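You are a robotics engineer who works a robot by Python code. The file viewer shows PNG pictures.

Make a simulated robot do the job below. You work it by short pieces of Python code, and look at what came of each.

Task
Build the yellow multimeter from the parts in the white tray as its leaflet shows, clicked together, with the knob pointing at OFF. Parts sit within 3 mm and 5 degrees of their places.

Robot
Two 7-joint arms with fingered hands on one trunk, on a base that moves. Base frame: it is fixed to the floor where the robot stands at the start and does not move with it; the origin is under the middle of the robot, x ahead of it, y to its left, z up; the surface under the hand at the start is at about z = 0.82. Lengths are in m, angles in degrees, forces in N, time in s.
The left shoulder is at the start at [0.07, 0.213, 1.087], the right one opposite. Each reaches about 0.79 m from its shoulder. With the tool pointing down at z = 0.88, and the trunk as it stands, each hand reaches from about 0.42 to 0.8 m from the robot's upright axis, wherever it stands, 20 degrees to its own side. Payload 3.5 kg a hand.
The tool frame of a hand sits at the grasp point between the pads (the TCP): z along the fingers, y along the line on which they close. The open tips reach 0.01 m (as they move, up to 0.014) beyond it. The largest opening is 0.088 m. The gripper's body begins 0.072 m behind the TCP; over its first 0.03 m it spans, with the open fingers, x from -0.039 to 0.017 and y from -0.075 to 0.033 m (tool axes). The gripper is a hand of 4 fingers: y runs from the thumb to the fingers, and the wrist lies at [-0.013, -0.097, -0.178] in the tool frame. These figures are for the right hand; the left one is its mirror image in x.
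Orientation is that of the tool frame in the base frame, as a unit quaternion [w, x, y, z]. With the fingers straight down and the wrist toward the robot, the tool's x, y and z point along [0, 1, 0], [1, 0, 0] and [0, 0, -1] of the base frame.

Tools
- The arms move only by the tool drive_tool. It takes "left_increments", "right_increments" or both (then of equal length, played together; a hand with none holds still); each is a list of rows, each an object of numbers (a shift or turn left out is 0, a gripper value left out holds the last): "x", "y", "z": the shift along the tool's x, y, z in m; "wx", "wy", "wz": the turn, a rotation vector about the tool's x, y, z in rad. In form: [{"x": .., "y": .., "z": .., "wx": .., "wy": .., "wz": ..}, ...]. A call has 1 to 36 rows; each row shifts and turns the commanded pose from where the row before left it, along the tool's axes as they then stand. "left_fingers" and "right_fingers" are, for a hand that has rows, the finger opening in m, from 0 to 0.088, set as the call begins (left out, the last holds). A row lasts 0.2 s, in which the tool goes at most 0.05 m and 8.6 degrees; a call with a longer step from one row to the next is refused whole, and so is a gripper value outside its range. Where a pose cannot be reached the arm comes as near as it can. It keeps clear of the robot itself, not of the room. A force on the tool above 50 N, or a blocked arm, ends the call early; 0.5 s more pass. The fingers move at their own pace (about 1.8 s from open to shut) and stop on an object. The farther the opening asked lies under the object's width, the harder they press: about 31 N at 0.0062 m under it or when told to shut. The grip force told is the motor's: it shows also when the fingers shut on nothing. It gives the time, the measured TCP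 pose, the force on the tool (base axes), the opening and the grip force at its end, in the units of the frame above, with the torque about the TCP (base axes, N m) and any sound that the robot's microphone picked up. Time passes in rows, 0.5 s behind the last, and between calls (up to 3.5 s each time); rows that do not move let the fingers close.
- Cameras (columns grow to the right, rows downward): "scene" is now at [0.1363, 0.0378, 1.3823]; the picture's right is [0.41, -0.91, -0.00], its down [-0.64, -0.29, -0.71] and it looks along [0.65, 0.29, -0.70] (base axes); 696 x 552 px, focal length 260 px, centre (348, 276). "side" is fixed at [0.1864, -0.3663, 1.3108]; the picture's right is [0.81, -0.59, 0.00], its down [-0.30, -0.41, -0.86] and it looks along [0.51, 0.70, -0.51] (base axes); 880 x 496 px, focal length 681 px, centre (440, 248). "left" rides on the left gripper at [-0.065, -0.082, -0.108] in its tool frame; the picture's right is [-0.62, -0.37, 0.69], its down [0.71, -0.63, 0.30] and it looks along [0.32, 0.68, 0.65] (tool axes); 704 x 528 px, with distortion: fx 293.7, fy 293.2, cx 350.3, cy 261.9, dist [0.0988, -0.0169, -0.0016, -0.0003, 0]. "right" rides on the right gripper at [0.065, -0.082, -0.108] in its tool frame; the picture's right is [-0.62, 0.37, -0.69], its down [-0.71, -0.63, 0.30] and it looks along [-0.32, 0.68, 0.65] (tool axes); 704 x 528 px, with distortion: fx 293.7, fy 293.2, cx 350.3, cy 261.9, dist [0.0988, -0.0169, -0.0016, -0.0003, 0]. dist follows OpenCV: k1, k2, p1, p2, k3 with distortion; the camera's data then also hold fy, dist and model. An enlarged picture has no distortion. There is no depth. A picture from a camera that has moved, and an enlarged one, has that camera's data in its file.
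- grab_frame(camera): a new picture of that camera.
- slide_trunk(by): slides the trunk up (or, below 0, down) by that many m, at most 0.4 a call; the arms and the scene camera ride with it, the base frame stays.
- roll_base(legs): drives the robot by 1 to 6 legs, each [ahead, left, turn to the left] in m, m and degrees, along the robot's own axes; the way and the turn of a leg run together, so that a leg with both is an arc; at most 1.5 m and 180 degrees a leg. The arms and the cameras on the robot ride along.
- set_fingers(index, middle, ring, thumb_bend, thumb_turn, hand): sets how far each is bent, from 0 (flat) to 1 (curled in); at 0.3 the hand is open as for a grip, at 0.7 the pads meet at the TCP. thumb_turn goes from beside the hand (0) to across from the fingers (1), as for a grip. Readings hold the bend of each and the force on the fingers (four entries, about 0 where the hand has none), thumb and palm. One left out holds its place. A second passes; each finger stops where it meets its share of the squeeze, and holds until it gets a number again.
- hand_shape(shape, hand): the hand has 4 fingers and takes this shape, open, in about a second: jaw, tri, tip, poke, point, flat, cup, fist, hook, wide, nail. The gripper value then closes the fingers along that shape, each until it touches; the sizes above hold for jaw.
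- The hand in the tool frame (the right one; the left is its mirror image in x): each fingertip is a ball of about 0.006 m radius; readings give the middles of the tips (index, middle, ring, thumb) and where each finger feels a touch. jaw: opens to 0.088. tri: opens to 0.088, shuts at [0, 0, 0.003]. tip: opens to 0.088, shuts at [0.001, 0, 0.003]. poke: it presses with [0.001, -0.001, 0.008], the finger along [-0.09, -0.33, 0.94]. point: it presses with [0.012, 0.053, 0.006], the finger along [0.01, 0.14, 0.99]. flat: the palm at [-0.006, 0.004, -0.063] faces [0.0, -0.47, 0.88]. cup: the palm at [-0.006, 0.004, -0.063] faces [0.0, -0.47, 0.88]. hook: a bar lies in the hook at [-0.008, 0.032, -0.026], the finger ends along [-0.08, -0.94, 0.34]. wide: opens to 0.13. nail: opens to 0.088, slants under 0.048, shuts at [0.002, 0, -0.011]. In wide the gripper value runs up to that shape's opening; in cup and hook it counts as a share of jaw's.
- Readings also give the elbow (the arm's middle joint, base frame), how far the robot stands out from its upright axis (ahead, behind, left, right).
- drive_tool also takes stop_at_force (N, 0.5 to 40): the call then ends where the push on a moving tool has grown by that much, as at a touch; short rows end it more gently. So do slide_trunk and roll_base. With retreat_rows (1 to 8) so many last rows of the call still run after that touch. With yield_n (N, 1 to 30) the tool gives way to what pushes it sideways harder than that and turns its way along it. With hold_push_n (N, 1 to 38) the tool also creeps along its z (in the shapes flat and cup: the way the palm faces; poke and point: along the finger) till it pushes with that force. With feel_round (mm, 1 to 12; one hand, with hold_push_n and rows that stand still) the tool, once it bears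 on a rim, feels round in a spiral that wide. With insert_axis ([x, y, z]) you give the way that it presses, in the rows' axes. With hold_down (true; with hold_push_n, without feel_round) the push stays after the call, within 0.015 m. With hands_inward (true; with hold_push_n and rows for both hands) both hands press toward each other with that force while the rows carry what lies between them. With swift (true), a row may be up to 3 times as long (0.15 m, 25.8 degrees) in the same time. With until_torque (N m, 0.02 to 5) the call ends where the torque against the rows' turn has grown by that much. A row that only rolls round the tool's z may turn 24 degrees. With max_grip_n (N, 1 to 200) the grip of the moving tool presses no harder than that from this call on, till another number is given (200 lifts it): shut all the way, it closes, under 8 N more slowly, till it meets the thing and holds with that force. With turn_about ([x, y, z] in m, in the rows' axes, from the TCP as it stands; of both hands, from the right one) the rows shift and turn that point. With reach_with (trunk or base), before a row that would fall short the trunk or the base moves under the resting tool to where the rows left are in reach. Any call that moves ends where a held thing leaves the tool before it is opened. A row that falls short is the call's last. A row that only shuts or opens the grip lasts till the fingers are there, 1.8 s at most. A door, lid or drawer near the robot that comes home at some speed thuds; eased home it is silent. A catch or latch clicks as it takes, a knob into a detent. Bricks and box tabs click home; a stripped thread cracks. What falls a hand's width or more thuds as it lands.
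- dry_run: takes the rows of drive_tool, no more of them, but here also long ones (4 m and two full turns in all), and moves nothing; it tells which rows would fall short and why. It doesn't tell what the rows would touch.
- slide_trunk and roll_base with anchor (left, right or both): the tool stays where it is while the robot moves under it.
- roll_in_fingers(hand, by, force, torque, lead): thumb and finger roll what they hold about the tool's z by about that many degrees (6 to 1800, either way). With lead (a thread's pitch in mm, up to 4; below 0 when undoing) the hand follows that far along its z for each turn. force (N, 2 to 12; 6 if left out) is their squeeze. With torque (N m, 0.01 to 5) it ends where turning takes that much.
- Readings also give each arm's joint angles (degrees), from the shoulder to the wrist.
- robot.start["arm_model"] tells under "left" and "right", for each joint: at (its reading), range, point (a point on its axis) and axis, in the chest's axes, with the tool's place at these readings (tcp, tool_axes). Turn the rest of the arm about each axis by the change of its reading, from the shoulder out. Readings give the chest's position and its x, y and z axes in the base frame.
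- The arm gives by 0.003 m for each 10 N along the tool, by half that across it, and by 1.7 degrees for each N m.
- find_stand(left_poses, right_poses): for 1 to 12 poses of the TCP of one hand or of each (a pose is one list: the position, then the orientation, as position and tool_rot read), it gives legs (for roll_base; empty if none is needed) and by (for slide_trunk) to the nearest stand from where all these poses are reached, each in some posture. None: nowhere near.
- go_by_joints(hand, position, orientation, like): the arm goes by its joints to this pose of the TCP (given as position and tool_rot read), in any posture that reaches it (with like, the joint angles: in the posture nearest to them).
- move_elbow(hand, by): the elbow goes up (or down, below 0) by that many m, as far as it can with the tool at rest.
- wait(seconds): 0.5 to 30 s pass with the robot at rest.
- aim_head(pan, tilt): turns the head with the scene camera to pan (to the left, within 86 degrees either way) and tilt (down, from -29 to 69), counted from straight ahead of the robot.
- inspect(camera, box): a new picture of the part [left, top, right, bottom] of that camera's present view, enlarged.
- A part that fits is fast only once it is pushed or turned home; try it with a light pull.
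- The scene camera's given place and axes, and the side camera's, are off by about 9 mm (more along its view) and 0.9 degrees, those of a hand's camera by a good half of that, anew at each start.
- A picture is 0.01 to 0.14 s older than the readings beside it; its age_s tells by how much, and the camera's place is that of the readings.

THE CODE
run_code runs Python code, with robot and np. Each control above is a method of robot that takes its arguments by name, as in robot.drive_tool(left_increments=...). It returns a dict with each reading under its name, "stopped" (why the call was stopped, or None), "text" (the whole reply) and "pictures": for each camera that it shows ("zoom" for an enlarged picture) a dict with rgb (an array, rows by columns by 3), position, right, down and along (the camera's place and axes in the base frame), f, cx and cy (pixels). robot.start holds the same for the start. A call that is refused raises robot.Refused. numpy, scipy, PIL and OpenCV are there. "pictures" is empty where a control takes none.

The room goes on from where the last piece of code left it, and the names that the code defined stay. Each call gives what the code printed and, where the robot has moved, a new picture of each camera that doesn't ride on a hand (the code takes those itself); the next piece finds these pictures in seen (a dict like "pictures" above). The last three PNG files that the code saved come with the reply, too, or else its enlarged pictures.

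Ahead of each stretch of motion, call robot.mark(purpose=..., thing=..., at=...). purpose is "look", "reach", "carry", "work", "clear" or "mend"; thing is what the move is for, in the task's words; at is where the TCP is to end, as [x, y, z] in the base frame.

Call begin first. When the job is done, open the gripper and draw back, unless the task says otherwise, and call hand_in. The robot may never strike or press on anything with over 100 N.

Request:
begin()

```text
The code runs in /workdir/runs/start0.
clock: 0.0
left_position: [0.3424, 0.3691, 1.0524]
left_tool_rot: [0.0, 0.707, 0.707, 0.0]
left_contact_force: [0.1, -0.1, 0.7]
left_wrist_torque: [0.0, 0.0, 0.0]
left_grip_width: 0.0876
left_gripper_force: 0.0
left_shape: jaw
left_bend: [0.3, 0.3, 0.3, 0.3, 0.97]
left_finger forces: [0.0, 0.0, 0.0, 0.0, 0.0, 0.0]
left_fingertips: [[-0.0052, 0.0493, 0.0024], [0.0097, 0.0504, 0.003], [0.0223, 0.0497, -0.0003], [-0.0002, -0.05, 0.0013]]
left_joint angles: [169.0, -12.5, -68.5, 133.6, -53.6, -22.1, -30.5]
left_elbow: [0.1343, 0.1741, 1.3759]
right_position: [0.5616, -0.0377, 1.074]
right_tool_rot: [-0.001, 0.707, 0.707, -0.001]
right_contact_force: [-0.5, 0.2, -0.8]
right_wrist_torque: [-0.02, 0.0, -0.01]
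right_grip_width: 0.0875
right_gripper_force: 0.1
right_shape: jaw
right_bend: [0.3, 0.3, 0.3, 0.3, 0.97]
right_finger forces: [0.0, 0.0, 0.0, 0.0, 0.0, 0.1]
right_fingertips: [[0.0051, 0.0499, 0.0018], [-0.0089, 0.0506, 0.0027], [-0.0229, 0.0504, -0.0004], [0.0007, -0.0498, 0.0008]]
right_joint angles: [145.3, 4.5, 51.2, 85.5, 54.0, -20.9, -8.6]
right_elbow: [0.2528, -0.2136, 1.3187]
trunk travel left (down, up): [-0.65, 0.19]
robot x, y, heading: [-0.0029, -0.0018, -0.0]
stands out: [0.625, 0.265, 0.431, 0.282]
chest position: [0.002, 0.0004, 1.0862]
chest axes: [[1.0, 0.0, -0.0024], [0.0, 1.0, -0.0007], [0.0024, 0.0007, 1.0]]
head pan, tilt: [24.0, 44.6]
at 0 s; pictures: scene, side
```

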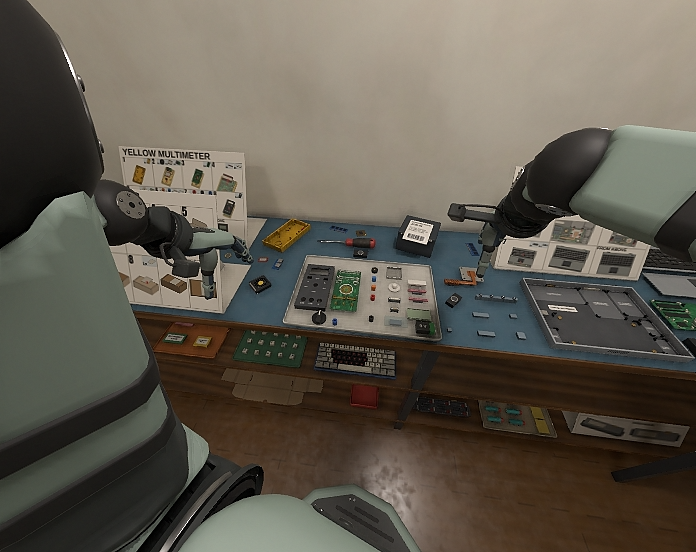

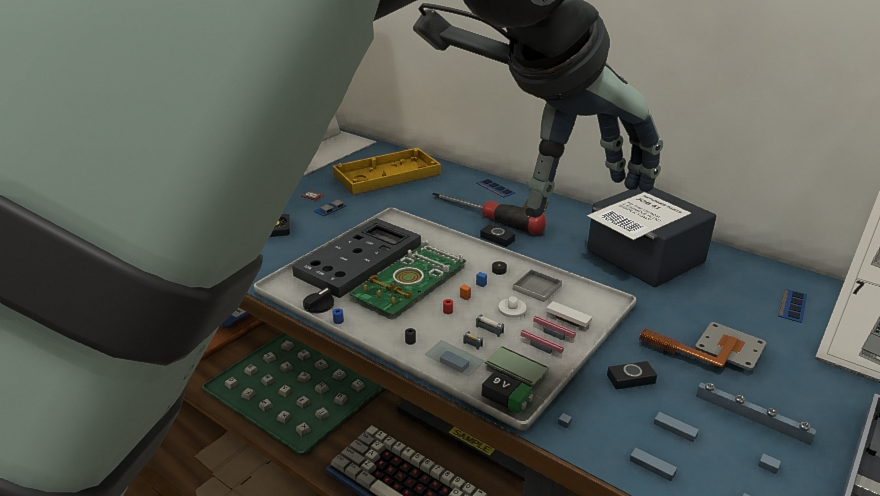

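```python
from PIL import Image
import os
def save(p,name):
    Image.fromarray(np.asarray(p['rgb']).astype(np.uint8)).save(name)
print(robot.start.keys())
r=robot.inspect(camera='scene',box=[110,140,260,320]); save(r['pictures']['zoom'],'a.png'); print(r['pictures']['zoom']['rgb'].shape)
r=robot.inspect(camera='scene',box=[270,235,460,355]); save(r['pictures']['zoom'],'b.png')
r=robot.grab_frame(camera='left'); save(r['pictures']['left'],'c.png')
print(r['text'])
```

```text
dict_keys(['stopped', 'text', 'clock', 'left_position', 'left_tool_rot', 'left_contact_force', 'left_wrist_torque', 'left_grip_width', 'left_gripper_force', 'left_shape', 'left_bend', 'left_finger forces', 'left_fingertips', 'left_joint angles', 'left_elbow', 'right_position', 'right_tool_rot', 'right_contact_force', 'right_wrist_torque', 'right_grip_width', 'right_gripper_force', 'right_shape', 'right_bend', 'right_finger forces', 'right_fingertips', 'right_joint angles', 'right_elbow', 'trunk travel left (down, up)', 'robot x, y, heading', 'stands out', 'chest position', 'chest axes', 'head pan, tilt', 'pictures', 'arm_model'])
(552, 696, 3)
taken
at 0 s; pictures: a.png, b.png, c.png
```

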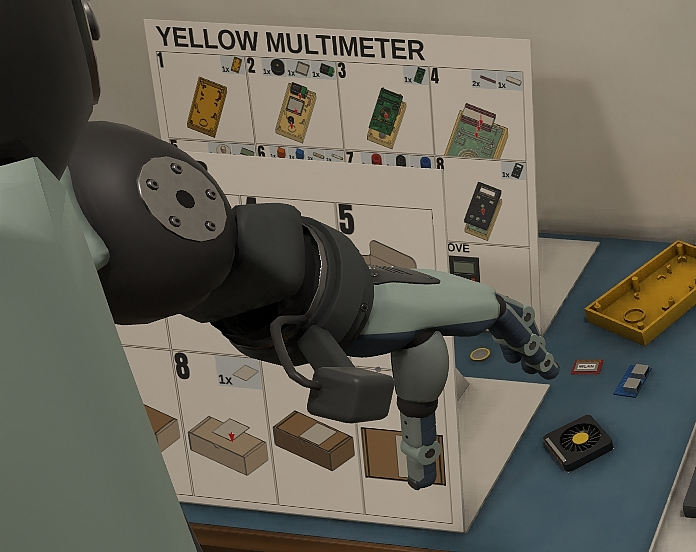

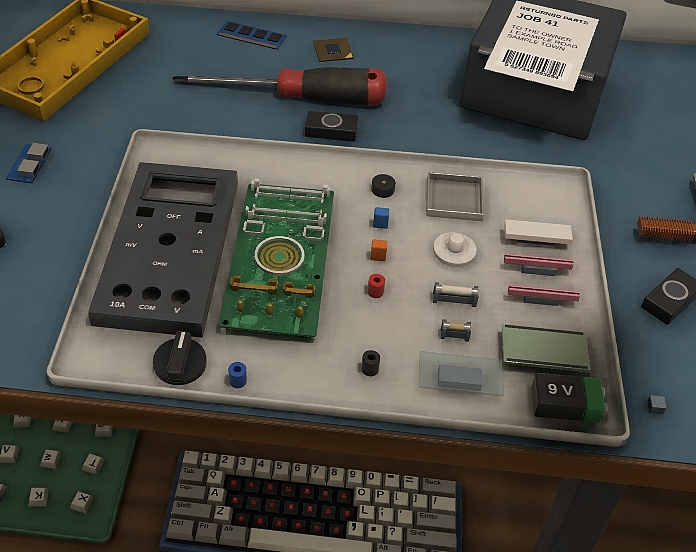

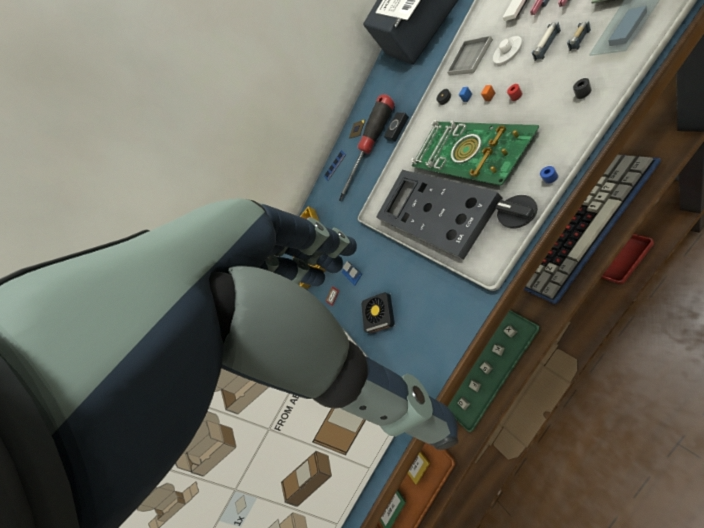

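```python
r=robot.inspect(camera='scene',box=[118,150,184,202]); save(r['pictures']['zoom'],'a.png'); 
r=robot.inspect(camera='scene',box=[182,155,250,209]); save(r['pictures']['zoom'],'b.png')
r=robot.grab_frame(camera='right'); save(r['pictures']['right'],'c.png')
print(r['text'])
for k,v in robot.start['pictures'].items():
    print(k,{a:b for a,b in v.items() if a!='rgb'})
print({a:b for a,b in r['pictures']['right'].items() if a!='rgb'})
print(robot.start['arm_model'])
```

```text
taken
scene {'position': array([0.1363, 0.0378, 1.3823]), 'right': array([ 4.060e-01, -9.139e-01, -3.000e-04]), 'down': array([-0.6434, -0.2856, -0.7103]), 'along': array([ 0.649 ,  0.2886, -0.7039]), 'f': 259.8, 'cx': 348.0, 'cy': 276.0, 'age_s': 0.036}
right {'position': array([0.479 , 0.0282, 1.1814]), 'right': array([ 0.3706, -0.6177,  0.6936]), 'down': array([-0.6291, -0.7163, -0.3018]), 'along': array([ 0.6832, -0.3245, -0.6541]), 'f': 293.7, 'cx': 350.3, 'cy': 261.9, 'fy': 293.2, 'dist': array([ 0.0988, -0.0169, -0.0016, -0.0003,  0.    ]), 'model': 'radial', 'age_s': 0.044}
left {'position': array([0.2608, 0.3039, 1.1608]), 'right': array([-0.368 , -0.6209, -0.6921]), 'down': array([-0.6306,  0.7137, -0.3051]), 'along': array([ 0.6834,  0.3241, -0.6542]), 'f': 293.7, 'cx': 350.3, 'cy': 261.9, 'fy': 293.2, 'dist': array([ 0.0988, -0.0169, -0.0016, -0.0003,  0.    ]), 'model': 'radial', 'age_s': 0.047}
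side {'position': array([ 0.1864, -0.3663,  1.3108]), 'right': array([ 0.8085, -0.5885,  0.    ]), 'down': array([-0.2973, -0.4085, -0.863 ]), 'along': array([ 0.5078,  0.6977, -0.5052]), 'f': 681.4, 'cx': 440.0, 'cy': 248.0, 'age_s': 0.04}
{'position': array([0.479 , 0.0282, 1.1814]), 'right': array([ 0.3706, -0.6177,  0.6936]), 'down': array([-0.6291, -0.7163, -0.3018]), 'along': array([ 0.6832, -0.3245, -0.6541]), 'f': 293.7, 'cx': 350.3, 'cy': 261.9, 'fy': 293.2, 'dist': array([ 0.0988, -0.0169, -0.0016, -0.0003,  0.    ]), 'model': 'radial', 'age_s': 0.044}
{'left': {'at': [168.99, -12.53, -68.51, 133.62, -53.63, -22.14, -30.49], 'range': [[-66.0, 170.0], [-23.0, 147.0], [-147.0, 147.0], [2.0, 144.0], [-84.0, 84.0], [-115.0, 115.0], [-172.0, 172.0]], 'point': [[0.0674, 0.1446, 0.0004], [0.0674, 0.2121, 0.0005], [0.0836, 0.1929, 0.0853], [0.1332, 0.1742, 0.2871], [0.1806, 0.3667, 0.184], [0.2399, 0.3805, 0.1449], [0.2732, 0.3805, 0.1012]], 'axis': [[0.0, -1.0, -0.0007], [-0.9821, -0.0001, 0.1885], [-0.184, 0.2176, -0.9585], [-0.8988, 0.3574, 0.2537], [0.4076, 0.469, 0.7835], [0.4033, -0.8623, 0.3064], [-0.6053, -0.0003, 0.796]], 'slides': [False, False, False, False, False, False, False], 'tcp': [0.3375, 0.368, -0.0325], 'tool_axes': [[0.0008, 1.0, 0.0009], [1.0, -0.0008, 0.0043], [0.0043, 0.0009, -1.0]]}, 'right': {'at': [145.3, 4.55, 51.24, 85.48, 54.01, -20.86, -8.63], 'range': [[-66.0, 170.0], [-23.0, 147.0], [-147.0, 147.0], [2.0, 144.0], [-84.0, 84.0], [-115.0, 115.0], [-172.0, 172.0]], 'point': [[0.0674, -0.1462, 0.0002], [0.0674, -0.2137, 0.0002], [0.1174, -0.2207, 0.0728], [0.2502, -0.2147, 0.2336], [0.3967, -0.0485, 0.2052], [0.4579, -0.0523, 0.1668], [0.4911, -0.0522, 0.123]], 'axis': [[0.0, -1.0, -0.0007], [0.8235, 0.0004, -0.5673], [0.5655, -0.0799, 0.8209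], [-0.614, 0.6238, 0.4837], [-0.5203, 0.1409, -0.8423], [-0.1195, -0.9886, -0.0916], [0.6048, 0.0007, -0.7963]], 'slides': [False, False, False, False, False, False, False], 'tcp': [0.5554, -0.0395, -0.0106], 'tool_axes': [[0.0, 1.0, 0.0008], [1.0, 0.0, 0.0038], [0.0038, 0.0008, -1.0]]}}
at 0 s; pictures: a.png, b.png, c.png
```

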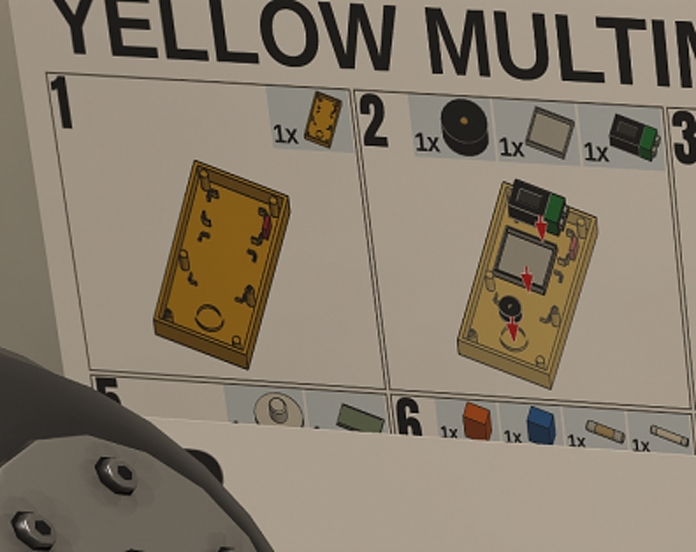

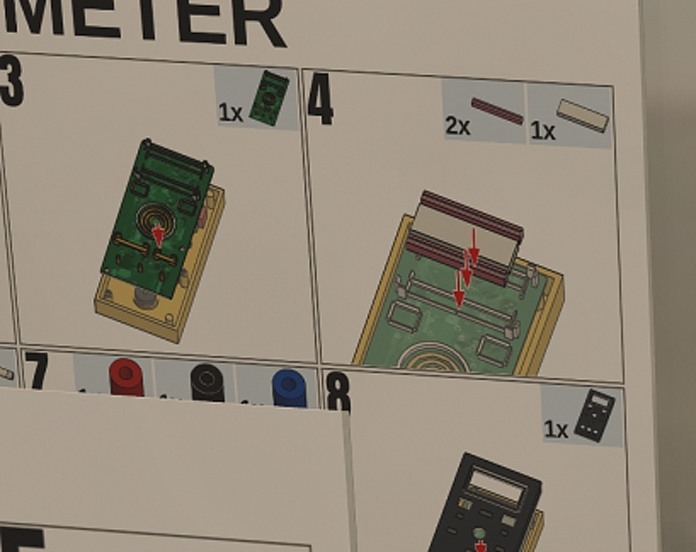

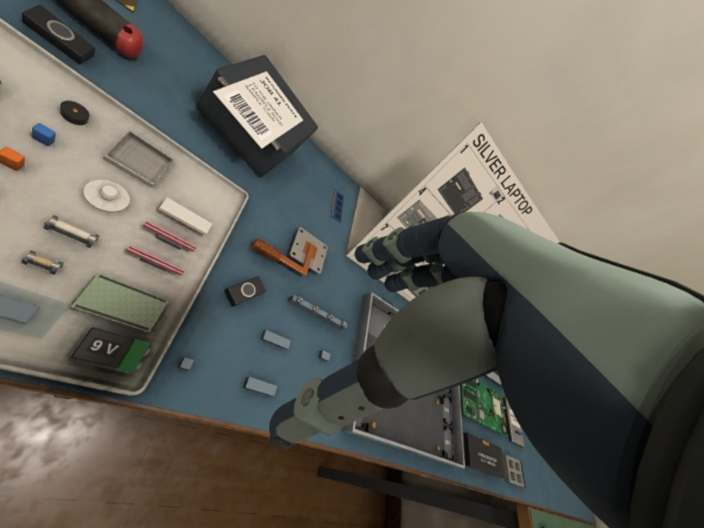

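```python
import cv2
from scipy.spatial.transform import Rotation as Rot
np.set_printoptions(precision=4,suppress=True,linewidth=150)
def ray(p,u,v):
    fx=p['f']; fy=p.get('fy',fx)
    if p.get('dist') is not None:
        K=np.array([[fx,0,p['cx']],[0,fy,p['cy']],[0,0,1.]])
        xy=cv2.undistortPoints(np.array([[[u,v]]],float),K,np.array(p['dist'],float))[0,0]
    else:
        xy=np.array([(u-p['cx'])/fx,(v-p['cy'])/fy])
    d=xy[0]*np.array(p['right'])+xy[1]*np.array(p['down'])+np.array(p['along'])
    return np.array(p['position'],float),d/np.linalg.norm(d)
def onz(p,u,v,z):
    o,d=ray(p,u,v); return o+d*(z-o[2])/d[2]
def proj(p,X):
    X=np.atleast_2d(X)-np.array(p['position'])
    c=np.stack([X@np.array(p['right']),X@np.array(p['down']),X@np.array(p['along'])],1)
    x=c[:,0]/c[:,2]; y=c[:,1]/c[:,2]
    if p.get('dist') is not None:
        k1,k2,p1,p2,k3=p['dist']; r2=x*x+y*y; rad=1+k1*r2+k2*r2*r2+k3*r2**3
        x,y=x*rad+2*p1*x*y+p2*(r2+2*x*x), y*rad+p1*(r2+2*y*y)+2*p2*x*y
    return np.stack([x*p['f']+p['cx'],y*p.get('fy',p['f'])+p['cy']],1)
def tri(obs):
    A=np.zeros((3,3));b=np.zeros(3);rs=[]
    for p,u,v in obs:
        o,d=ray(p,u,v); M=np.eye(3)-np.outer(d,d); A+=M;b+=M@o; rs.append((o,M))
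    X=np.linalg.solve(A,b)
    return X,[round(float(np.linalg.norm(M@(X-o))),4) for o,M in rs]
S0=robot.start['pictures']
sc=S0['scene'];sd=S0['side'];lf=S0['left'];rt=S0['right']
print('knob?',tri([(sc,319,317),(sd,318,300),(lf,517,210)]))
print('black jack',tri([(sc,371.5,318),(sd,410,332),(lf,583,86)]))
print('red',tri([(sc,373,296),(sd,448,303),(lf,515,90)]))
print('buzzer',tri([(sc,374.5,269),(sd,499,265),(lf,443,95),(rt,75,110)]))
for n,(u,v) in dict(trayFL=(284,322),trayFR=(441,340),trayBR=(431,265),trayBL=(306,255),case=(286,235),lf1_BR=(223,314),lf1_foot=(250,265),lf2_foot=(266,219),edgeL=(135,313),edgeR=(690,372),backL=(270,218),backR=(480,232)).items():
    print(n,onz(sc,u,v,0.82))
```

```text
knob? (array([0.4588, 0.2602, 0.8474]), [0.0063, 0.0036, 0.009])
black jack (array([0.5082, 0.138 , 0.8519]), [0.0049, 0.0044, 0.0084])
red (array([0.5759, 0.1582, 0.8519]), [0.0064, 0.0035, 0.0088])
buzzer (array([0.6794, 0.1911, 0.8503]), [0.0058, 0.0051, 0.007, 0.0033])
trayFL [0.4312 0.3517 0.82  ]
trayFR [ 0.5431 -0.0319  0.82  ]
trayBR [0.8088 0.0451 0.82  ]
trayBL [0.689  0.4374 0.82  ]
case [0.7574 0.5621 0.82  ]
lf1_BR [0.3866 0.5158 0.82  ]
lf1_foot [0.5729 0.5765 0.82  ]
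lf2_foot [0.8156 0.6942 0.82  ]
edgeL [0.2932 0.7345 0.82  ]
edgeR [ 0.6864 -0.5555  0.82  ]
backL [0.828  0.6842 0.82  ]
backR [ 1.0651 -0.0849  0.82  ]
at 0 s; pictures: none, as the robot has not moved
```

```python
import time
def zoom(cam,box,name=None):
    r=robot.inspect(camera=cam,box=[int(b) for b in box]); p=r['pictures']['zoom']
    if name: save(p,name)
    return p
Z={}
Z['case_side']=zoom('side',[315,125,462,208],'a.png')
Z['case_scene']=zoom('scene',[250,208,320,263],'b.png')
Z['cover_side']=zoom('side',[285,205,475,325],'c.png')
for k,v in Z.items(): print(k,v['rgb'].shape,{a:b for a,b in v.items() if a!='rgb'})
```

```text
case_side (496, 880, 3) {'position': array([ 0.1864, -0.3663,  1.3108]), 'right': array([ 0.8085, -0.5885,  0.    ]), 'down': array([-0.2973, -0.4085, -0.863 ]), 'along': array([ 0.5078,  0.6977, -0.5052]), 'f': 4071.8, 'cx': 747.8, 'cy': 735.0, 'age_s': 0.04}
case_scene (552, 696, 3) {'position': array([0.1363, 0.0378, 1.3823]), 'right': array([ 0.406 , -0.9139, -0.0003]), 'down': array([-0.6434, -0.2856, -0.7103]), 'along': array([ 0.649 ,  0.2886, -0.7039]), 'f': 2583.0, 'cx': 974.4, 'cy': 678.7, 'age_s': 0.036}
cover_side (496, 880, 3) {'position': array([ 0.1864, -0.3663,  1.3108]), 'right': array([ 0.8085, -0.5885,  0.    ]), 'down': array([-0.2973, -0.4085, -0.863 ]), 'along': array([ 0.5078,  0.6977, -0.5052]), 'f': 2816.3, 'cx': 688.0, 'cy': 177.7, 'age_s': 0.04}
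at 0 s; pictures: a.png, b.png, c.png
```

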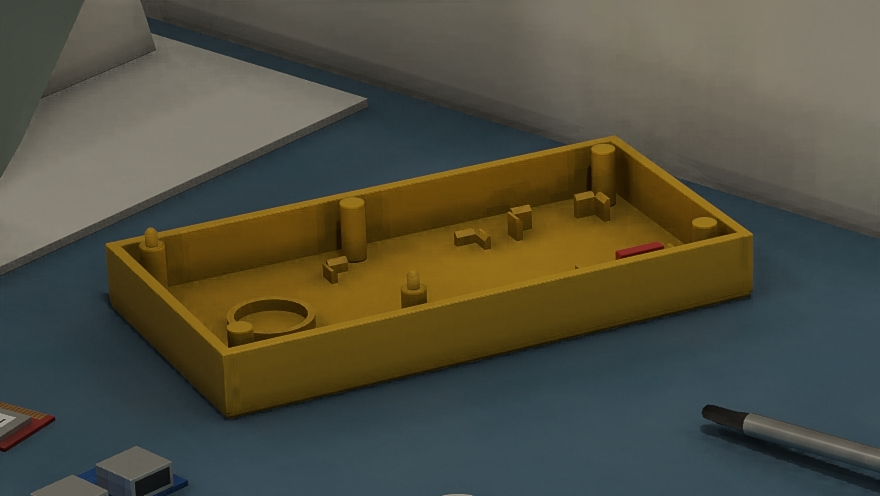

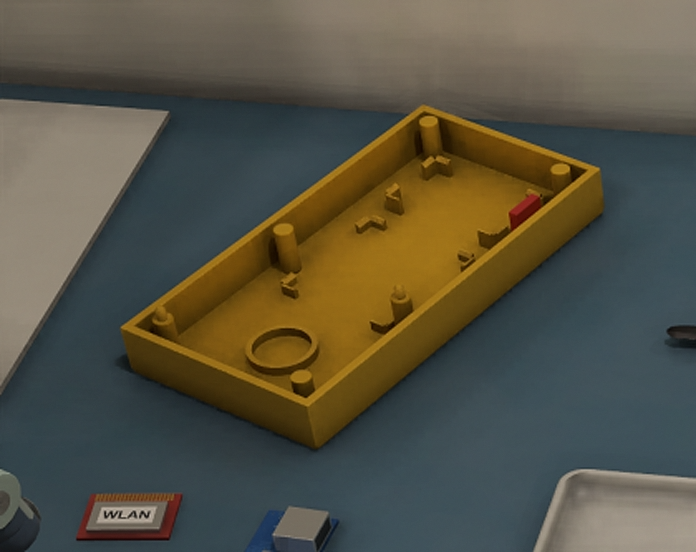

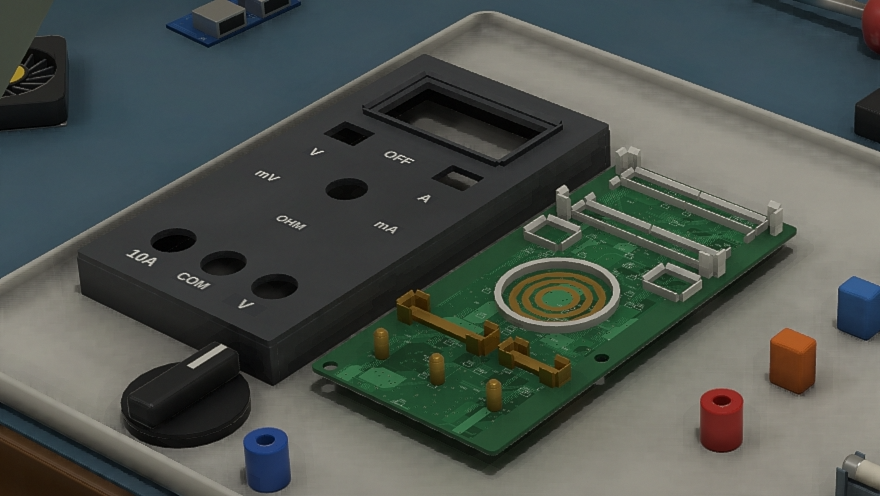

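```python
Z['s1']=zoom('side',[455,250,602,333],'a.png')
Z['s2']=zoom('side',[430,305,577,388],'b.png')
Z['s3']=zoom('side',[410,335,557,418],'c.png')
```

```text
at 0 s; pictures: a.png, b.png, c.png
```

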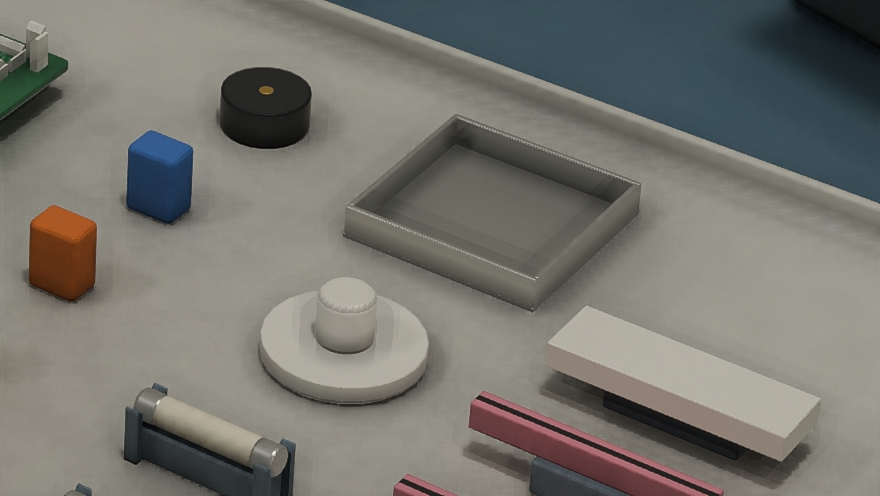

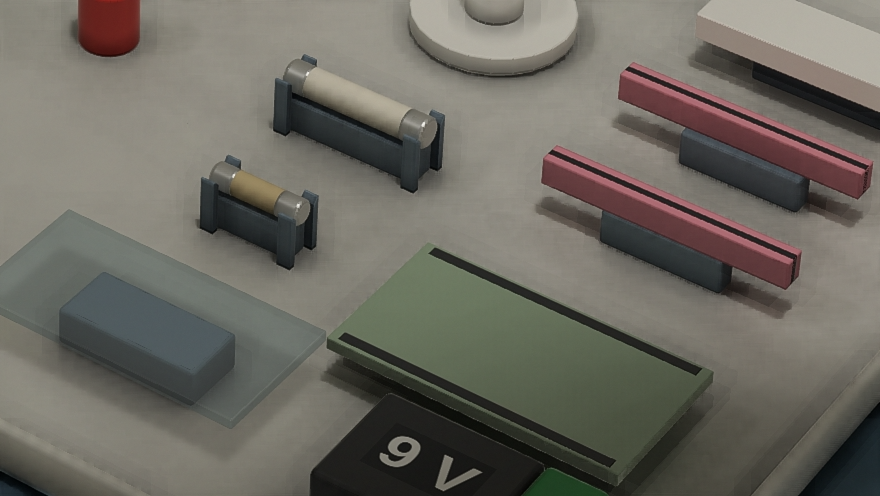

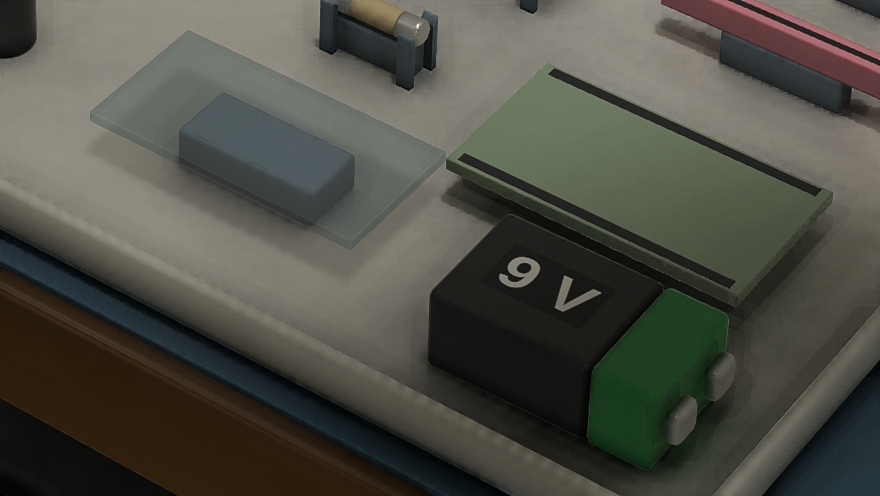

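```python
a=Z['case_side'];b=Z['case_scene']
C=[]
for (u,v),(u2,v2) in zip([(106,243),(614,136),(753,233),(224,354),(226,416)],[(121,328),(423,105),(601,169),(309,404),(317,449)]):
    X,e=tri([(a,u,v),(b,u2,v2)]);print(X,e);C.append(X)
C=np.array(C)
for i,j in [(0,1),(3,2),(0,3),(1,2)]:
    d=C[j]-C[i];print(np.linalg.norm(d),np.degrees(np.arctan2(d[1],d[0])))
for z in (0.84,0.85,0.86):
    P=np.array([onz(b,u,v,z) for u,v in [(121,328),(423,105),(601,169),(309,404)]])
    print(z,P.mean(0),[(round(np.linalg.norm(P[j]-P[i]),4),round(np.degrees(np.arctan2(*(P[j]-P[i])[[1,0]])),1)) for i,j in [(0,1),(3,2),(0,3),(1,2)]])
Z['t1']=zoom('scene',[285,255,375,335],'a.png')
Z['t2']=zoom('scene',[355,258,445,340],'b.png')
Z['t3']=zoom('left',[360,100,580,265],'c.png')
```

```text
[0.6555 0.5803 0.8588] [0.0001, 0.0001]
[0.8142 0.5635 0.8579] [0.0004, 0.0004]
[0.8055 0.4826 0.8573] [0.0007, 0.0007]
[0.6476 0.5006 0.8577] [0.0003, 0.0003]
[0.6468 0.5007 0.8396] [0.0001, 0.0001]
0.15955927865060893 -6.049921946197428
0.1589338835936074 -6.502856285400732
0.08012228431868432 -95.66380447692953
0.08137131579611054 -96.11226832506506
0.84 [0.7506 0.5485 0.84  ] [(np.float64(0.1637), np.float64(-6.5)), (np.float64(0.1623), np.float64(-6.9)), (np.float64(0.0838), np.float64(-96.0)), (np.float64(0.085), np.float64(-97.0))]
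0.85 [0.7392 0.5391 0.85  ] [(np.float64(0.1607), np.float64(-6.5)), (np.float64(0.1593), np.float64(-6.9)), (np.float64(0.0823), np.float64(-96.0)), (np.float64(0.0834), np.float64(-97.0))]
0.86 [0.7279 0.5297 0.86  ] [(np.float64(0.1577), np.float64(-6.5)), (np.float64(0.1563), np.float64(-6.9)), (np.float64(0.0807), np.float64(-96.0)), (np.float64(0.0819), np.float64(-97.0))]
at 0 s; pictures: a.png, b.png, c.png
```

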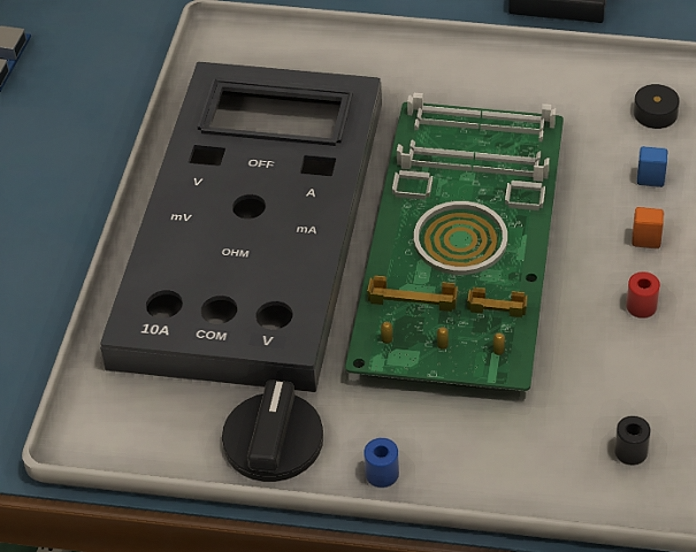

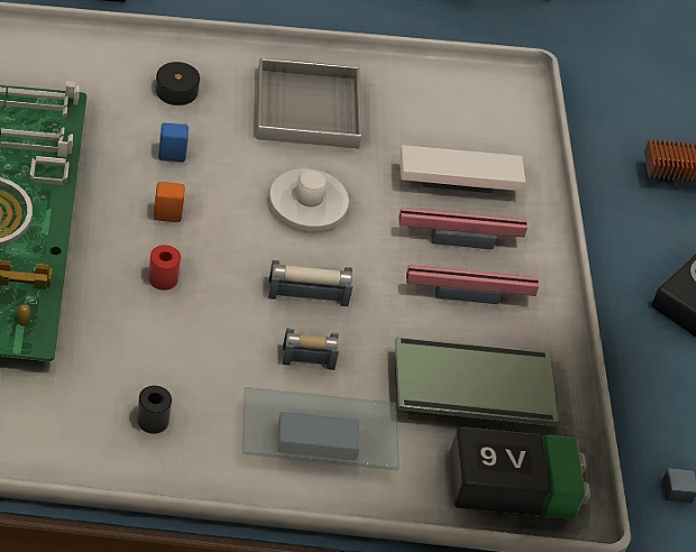

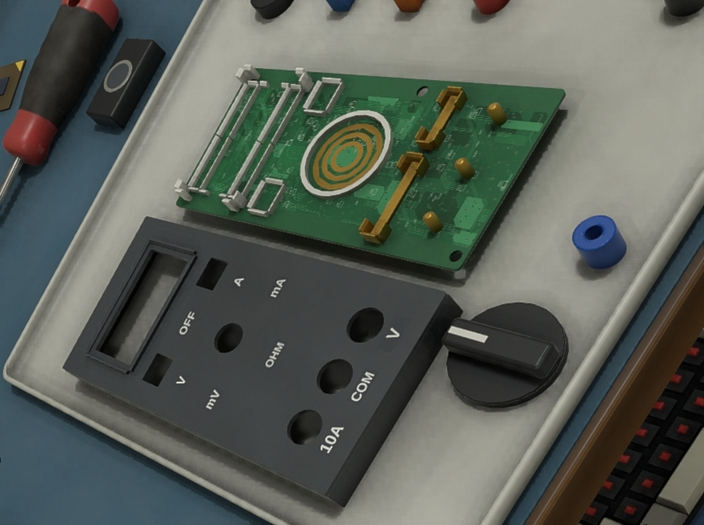

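```python
from scipy.optimize import least_squares
AM=robot.start['arm_model']
def fk(hand,q):
    m=AM[hand]; R=np.eye(3); t=np.zeros(3); pts=[]
    for i in range(7):
        ax=np.array(m['axis'][i]);ax=ax/np.linalg.norm(ax); p=np.array(m['point'][i])
        pts.append(R@p+t)
        Ri=Rot.from_rotvec(ax*np.radians(q[i]-m['at'][i])).as_matrix()
        t=R@(p-Ri@p)+t; R=R@Ri
    return R@np.array(m['tcp'])+t, R@np.array(m['tool_axes']).T, np.array(pts)
def Rdown(h,tilt=0,roll=0):
    h=np.radians(h); y=np.array([np.cos(h),np.sin(h),0]); z=np.array([0,0,-1.]); x=np.cross(y,z)
    return np.stack([x,y,z],1)@Rot.from_euler('xy',[tilt,roll],degrees=True).as_matrix()
def q2R(q): return Rot.from_quat([q[1],q[2],q[3],q[0]]).as_matrix()
def R2q(R):
    q=Rot.from_matrix(R).as_quat(); return [float(q[3]),float(q[0]),float(q[1]),float(q[2])]
def ik(hand,P,R,stand,q0=None,w=0.0005):
    x,y,h,zc=stand; Rb=Rot.from_euler('z',h,degrees=True).as_matrix(); o=np.array([x,y,zc])
    Pc=Rb.T@(np.array(P)-o); Rc=Rb.T@R
    rg=np.array(AM[hand]['range']); mid=rg.mean(1); half=(rg[:,1]-rg[:,0])/2
    if q0 is None: q0=np.array(AM[hand]['at'])
    def f(q):
        p,r,_=fk(hand,q)
        return np.r_[p-Pc,0.2*Rot.from_matrix(r@Rc.T).as_rotvec(),w*((q-mid)/half)**3]
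    s=least_squares(f,np.clip(q0,rg[:,0]+1,rg[:,1]-1),bounds=(rg[:,0],rg[:,1]),x_scale=50)
    p,r,pts=fk(hand,s.x)
    return s.x,np.linalg.norm(f(s.x)[:6]),(Rb@pts.T).T+o
# box leaflet corners
print('lf1 BR',tri([(sc,223,314),(lf,355,527)]))
Z['lf']=zoom('scene',[150,170,270,325],'a.png')
Z['lfl']=zoom('left',[120,330,440,528],'b.png')
poses={'bat':([0.55,0.02,0.85],17),'buz':([0.68,0.19,0.85],17),'bl':([0.65,0.06,0.85],17),'knob':([0.455,0.26,0.85],17),'pcb':([0.57,0.24,0.85],-73),'cov':([0.55,0.32,0.85],-73),'cfar':([0.785,0.526,0.85],-6),'cfarhi':([0.785,0.526,0.92],-6),'cnear':([0.68,0.537,0.85],-6),'cx':([0.73,0.53,0.86],-96),'cxhi':([0.73,0.53,0.92],-96),'pcb+':([0.57,0.24,0.85],107),'cx+':([0.73,0.53,0.86],84)}
for stand in [(0.12,0.12,17,1.086),(0.15,0.15,0,1.086),(0.15,0.15,0,1.2)]:
    print(stand)
    for k,(P,h) in poses.items():
        q,e,pts=ik('left',P,Rdown(h),stand); print(k,np.round(q),round(e,4),'elbow',pts[3].round(2),'wrist',pts[5].round(2))
```

```text
lf1 BR (array([0.2456, 0.2472, 1.1785]), [0.0293, 0.0293])
(0.12, 0.12, 17, 1.086)
bat [ 97. -23.  87.  83.  84.  28.  13.] 0.0418 elbow [0.41 0.28 1.12] wrist [0.46 0.06 1.03]
buz [107. -15.  64.  67.  63.  10.  -6.] 0.0 elbow [0.41 0.33 1.16] wrist [0.58 0.17 1.03]
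bl [ 83. -23. 103.  56.  80.  49. -23.] 0.026 elbow [0.41 0.28 1.06] wrist [0.54 0.08 1.02]
knob [131.  -6.  57. 138.  63.  21.  48.] 0.0 elbow [0.36 0.36 1.27] wrist [0.36 0.24 1.03]
pcb [110.  21.  58.  96.  25. -23. -93.] 0.0 elbow [0.36 0.5  1.17] wrist [0.55 0.34 1.03]
cov [ 115.   31.   49.  100.   21.  -28. -100.] 0.0 elbow [0.32 0.54 1.18] wrist [0.53 0.42 1.03]
cfar [ 89.   5.  20.  11.   0. -44. -34.] 0.0111 elbow [0.4  0.44 1.06] wrist [0.68 0.54 1.03]
cfarhi [ 96.   5.  18.  11.   0. -51. -31.] 0.0088 elbow [0.4  0.44 1.09] wrist [0.68 0.54 1.1 ]
cnear [108.  33.  48.  68.  28. -13. -65.] 0.0 elbow [0.32 0.55 1.15] wrist [0.58 0.56 1.03]
cx [  91.   10.   32.   11.    0.  -85. -119.] 0.0708 elbow [0.39 0.46 1.07] wrist [0.66 0.59 1.05]
cxhi [  96.   10.   32.   11.    0.  -90. -117.] 0.0701 elbow [0.39 0.47 1.1 ] wrist [0.66 0.59 1.1 ]
pcb+ [116. -23.  51.  71.  84. -34.  78.] 0.0347 elbow [0.4  0.28 1.19] wrist [0.56 0.18 1.04]
cx+ [ 90. -11. -36.  11.   0. -71.  81.] 0.0016 elbow [0.41 0.39 1.06] wrist [0.71 0.43 1.04]
(0.15, 0.15, 0, 1.086)
bat [112. -23.  74.  91.  84.   9.  39.] 0.0183 elbow [0.46 0.22 1.18] wrist [0.46 0.03 1.03]
buz [121.  -3.  48.  97.  59.   8.  23.] 0.0 elbow [0.48 0.33 1.22] wrist [0.58 0.17 1.03]
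bl [115. -23.  58.  76.  71.   1.  25.] 0.0 elbow [0.46 0.22 1.18] wrist [0.55 0.04 1.03]
knob [150. -23.  48. 144.  43.   7.  72.] 0.0326 elbow [0.37 0.23 1.3 ] wrist [0.39 0.21 1.03]
pcb [110.  47.  62. 120.  35.  -6. -89.] 0.0 elbow [0.43 0.56 1.15] wrist [0.55 0.34 1.03]
cov [141.  18.  -8. 124. -30. -14. -83.] 0.0 elbow [0.41 0.46 1.29] wrist [0.53 0.42 1.03]
cfar [110.  47.  47.  69.  32. -10. -64.] 0.0 elbow [0.43 0.56 1.14] wrist [0.69 0.55 1.03]
cfarhi [120.  45.  45.  68.  39. -15. -64.] 0.0 elbow [0.42 0.56 1.18] wrist [0.69 0.55 1.1 ]
cnear [131.  15. -31.  99. -33.   2. -25.] 0.0 elbow [0.44 0.45 1.25] wrist [0.59 0.56 1.03]
cx [  90.   29.   32.   11.    0.  -98. -119.] 0.0045 elbow [0.48 0.49 1.06] wrist [0.75 0.62 1.04]
cxhi [  97.   29.   30.   11.    0. -103. -116.] 0.0032 elbow [0.48 0.49 1.09] wrist [0.75 0.62 1.1 ]
pcb+ [126. -21.  36.  90.  67. -51. 101.] 0.0 elbow [0.45 0.24 1.23] wrist [0.59 0.14 1.03]
cx+ [118.   4.   3.  70.  49. -30.  49.] 0.0 elbow [0.49 0.38 1.2 ] wrist [0.71 0.44 1.04]
(0.15, 0.15, 0, 1.2)
bat [ 87. -23.  69.  79.  84.  30.  32.] 0.0213 elbow [0.48 0.22 1.18] wrist [0.47 0.03 1.03]
buz [100.  -3.  49.  87.  60.  23.  18.] 0.0 elbow [0.51 0.33 1.23] wrist [0.58 0.17 1.03]
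bl [ 89. -22.  63.  62.  74.  24.  15.] 0.0 elbow [0.48 0.23 1.18] wrist [0.55 0.04 1.03]
knob [103. -23.  39. 140.  82.  35.  93.] 0.0 elbow [0.48 0.23 1.24] wrist [0.36 0.24 1.03]
pcb [106.  34.  35. 112.   6.   0. -94.] 0.0 elbow [0.47 0.51 1.25] wrist [0.55 0.34 1.03]
cov [118.  26.   2. 115. -23.  -4. -94.] 0.0 elbow [0.46 0.49 1.3 ] wrist [0.53 0.42 1.03]
cfar [ 96.  40.  36.  61.  12.  -9. -57.] 0.0 elbow [0.46 0.54 1.2 ] wrist [0.69 0.55 1.03]
cfarhi [105.  45.  45.  67.  26.  -8. -63.] 0.0 elbow [0.44 0.56 1.24] wrist [0.69 0.55 1.1 ]
cnear [116.  30. -13.  91. -21.   8. -36.] 0.0 elbow [0.46 0.52 1.29] wrist [0.58 0.56 1.03]
cx [  78.   29.   36.   11.    0.  -86. -125.] 0.0184 elbow [0.47 0.49 1.12] wrist [0.73 0.61 1.05]
cxhi [  84.   29.   34.   11.    0.  -93. -122.] 0.0093 elbow [0.48 0.49 1.15] wrist [0.74 0.62 1.1 ]
pcb+ [105. -22.  32.  79.  68. -39. 103.] 0.0 elbow [0.48 0.24 1.25] wrist [0.59 0.14 1.03]
cx+ [101.   6.   6.  60.  48. -23.  53.] 0.0 elbow [0.51 0.39 1.23] wrist [0.71 0.44 1.04]
at 0 s; pictures: a.png, b.png
```

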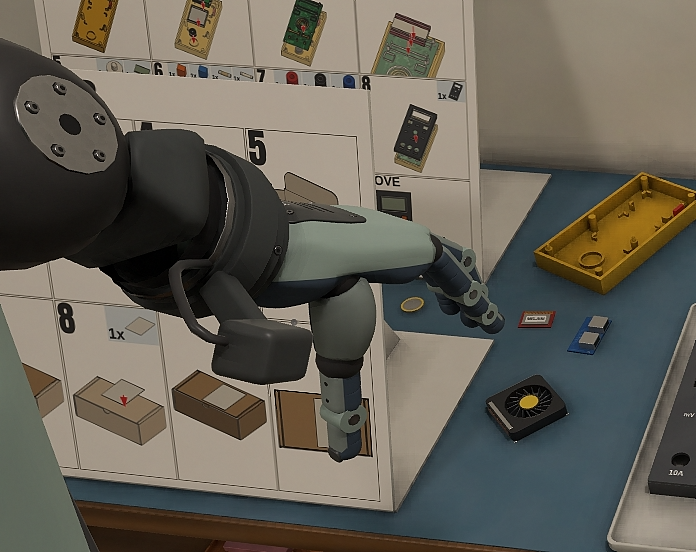

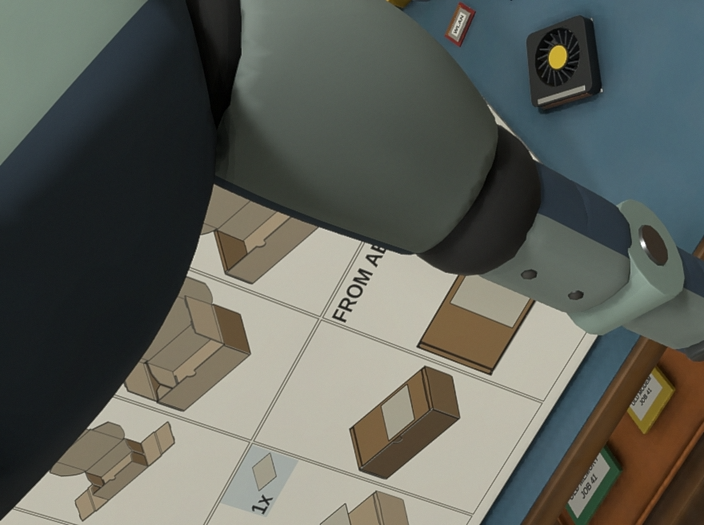

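```python
p=Z['lf']
zt=0.838
a0=onz(p,393,510,zt);a1=onz(p,493,339,zt);b1=onz(p,551,175,zt);b0=onz(p,497,280,zt)
print(a0,a1,b0,b1)
for u,v in [(a0,a1),(b0,b1)]: print(np.degrees(np.arctan2(*(v-u)[[1,0]])))
def onplane(p,u,v,P0,n):
    o,d=ray(p,u,v); return o+d*((P0-o)@n)/(d@n)
def nrm(u,v):
    d=v-u; d/=np.linalg.norm(d); return np.array([-d[1],d[0],0])
print('box top',onplane(p,370,90,a0,nrm(a0,a1)))
print('mm top',onplane(sc,245,153,b0,nrm(b0,b1)),onplane(p,481,170,b0,nrm(b0,b1)),onplane(p,483,270,b0,nrm(b0,b1)))
print('front edge',onz(p,100,504,zt),onz(p,600,549,zt), onz(sc,690,365,zt))
print('wall',onz(p,490,170,zt),onz(p,640,177,zt))
Z['r']=zoom('scene',[430,130,620,290],'a.png')
Z['r2']=zoom('side',[380,0,700,230],'b.png')
Z['r3']=zoom('scene',[100,330,500,552],'c.png')
```

```text
[0.3802 0.5032 0.838 ] [0.5591 0.5567 0.838 ] [0.6266 0.6064 0.838 ] [0.7946 0.6692 0.838 ]
16.640432000887877
20.488621870897433
box top [0.5252 0.5465 1.0901]
mm top [0.7598 0.6562 1.0932] [0.6588 0.6184 0.935 ] [0.6096 0.6001 0.864 ]
front edge [0.2971 0.7039 0.838 ] [0.4129 0.3454 0.838 ] [ 0.6895 -0.5436  0.838 ]
wall [0.776  0.7354 0.838 ] [0.83   0.5798 0.838 ]
at 0 s; pictures: a.png, b.png, c.png
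```

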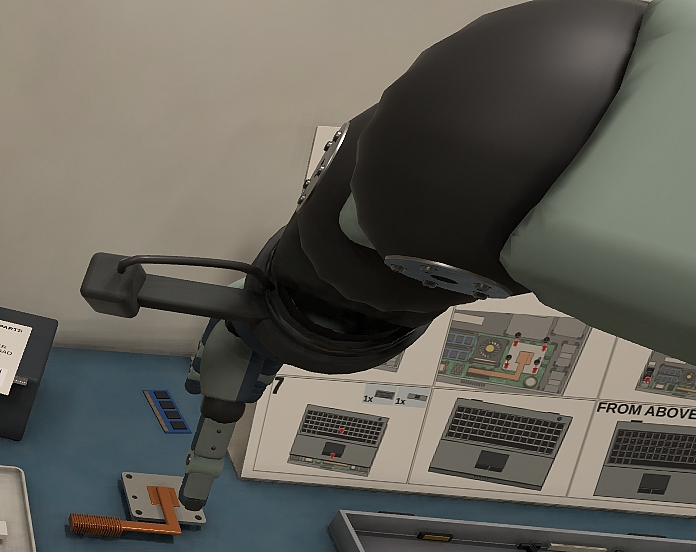

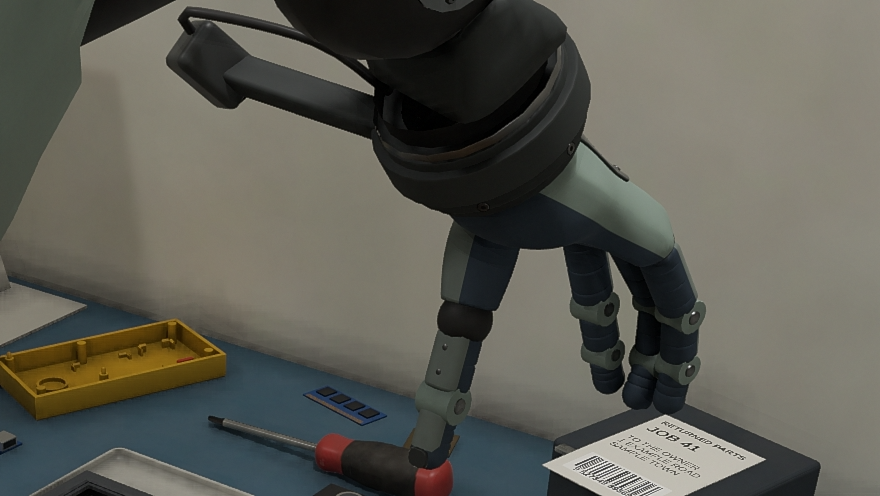

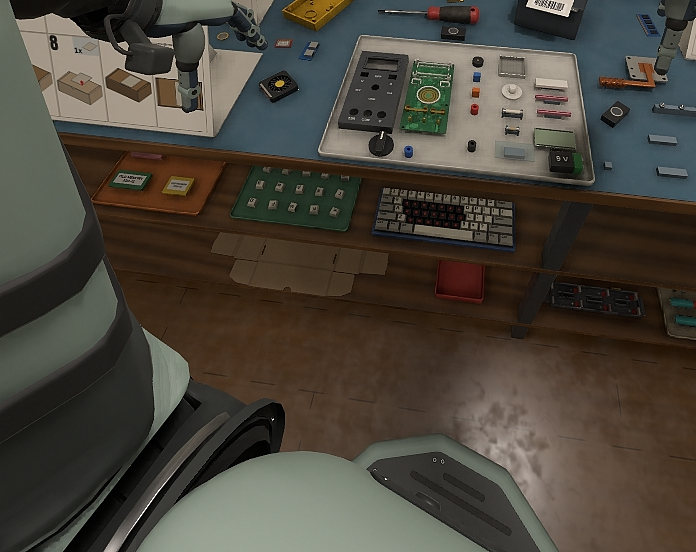

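```python
HB=np.radians(17.5)
nB=np.array([np.cos(HB),np.sin(HB),0]);tB=np.array([-np.sin(HB),np.cos(HB),0])
def B(n,t,z): return n*nB+t*tB+np.array([0,0,z])
def toB(X): X=np.asarray(X); return np.array([X@nB,X@tB,X[...,2]]).T
def ortho(p,c,h,z,W,H,res,grid=None):
    # picture up = heading h, centre c
    h=np.radians(h); e1=np.array([np.cos(h),np.sin(h),0]); e2=np.array([np.sin(h),-np.cos(h),0])
    uu,vv=np.meshgrid((np.arange(W)-W/2)*res,(H/2-np.arange(H))*res)
    X=np.array([c[0],c[1],z])+uu[...,None]*e2+vv[...,None]*e1
    uv=proj(p,X.reshape(-1,3)).reshape(H,W,2).astype(np.float32)
    im=cv2.remap(np.asarray(p['rgb']).astype(np.uint8),uv[...,0],uv[...,1],cv2.INTER_CUBIC)
    return im
pa=zoom('scene',[215,190,385,345]);pb=zoom('scene',[365,195,555,365])
c=B(0.74,0,0)
ia=ortho(pa,c,17.5,0.84,1100,560,0.001);ib=ortho(pb,c,17.5,0.84,1100,560,0.001)
im=np.where(ia.sum(2,keepdims=True)>0,ia,ib).copy()
for t in np.arange(-0.5,0.51,0.1):
    u=int(550-t*1000); cv2.line(im,(u,0),(u,560),(255,255,0),1); cv2.putText(im,'%.1f'%t,(u+2,12),0,0.4,(255,255,0))
for n in np.arange(0.5,1.01,0.1):
    v=int(280-(n-0.74)*1000); cv2.line(im,(0,v),(1100,v),(255,255,0),1); cv2.putText(im,'%.1f'%n,(2,v-2),0,0.4,(255,255,0))
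Image.fromarray(im).save('a.png')
```

```text
at 0 s; pictures: a.png
```

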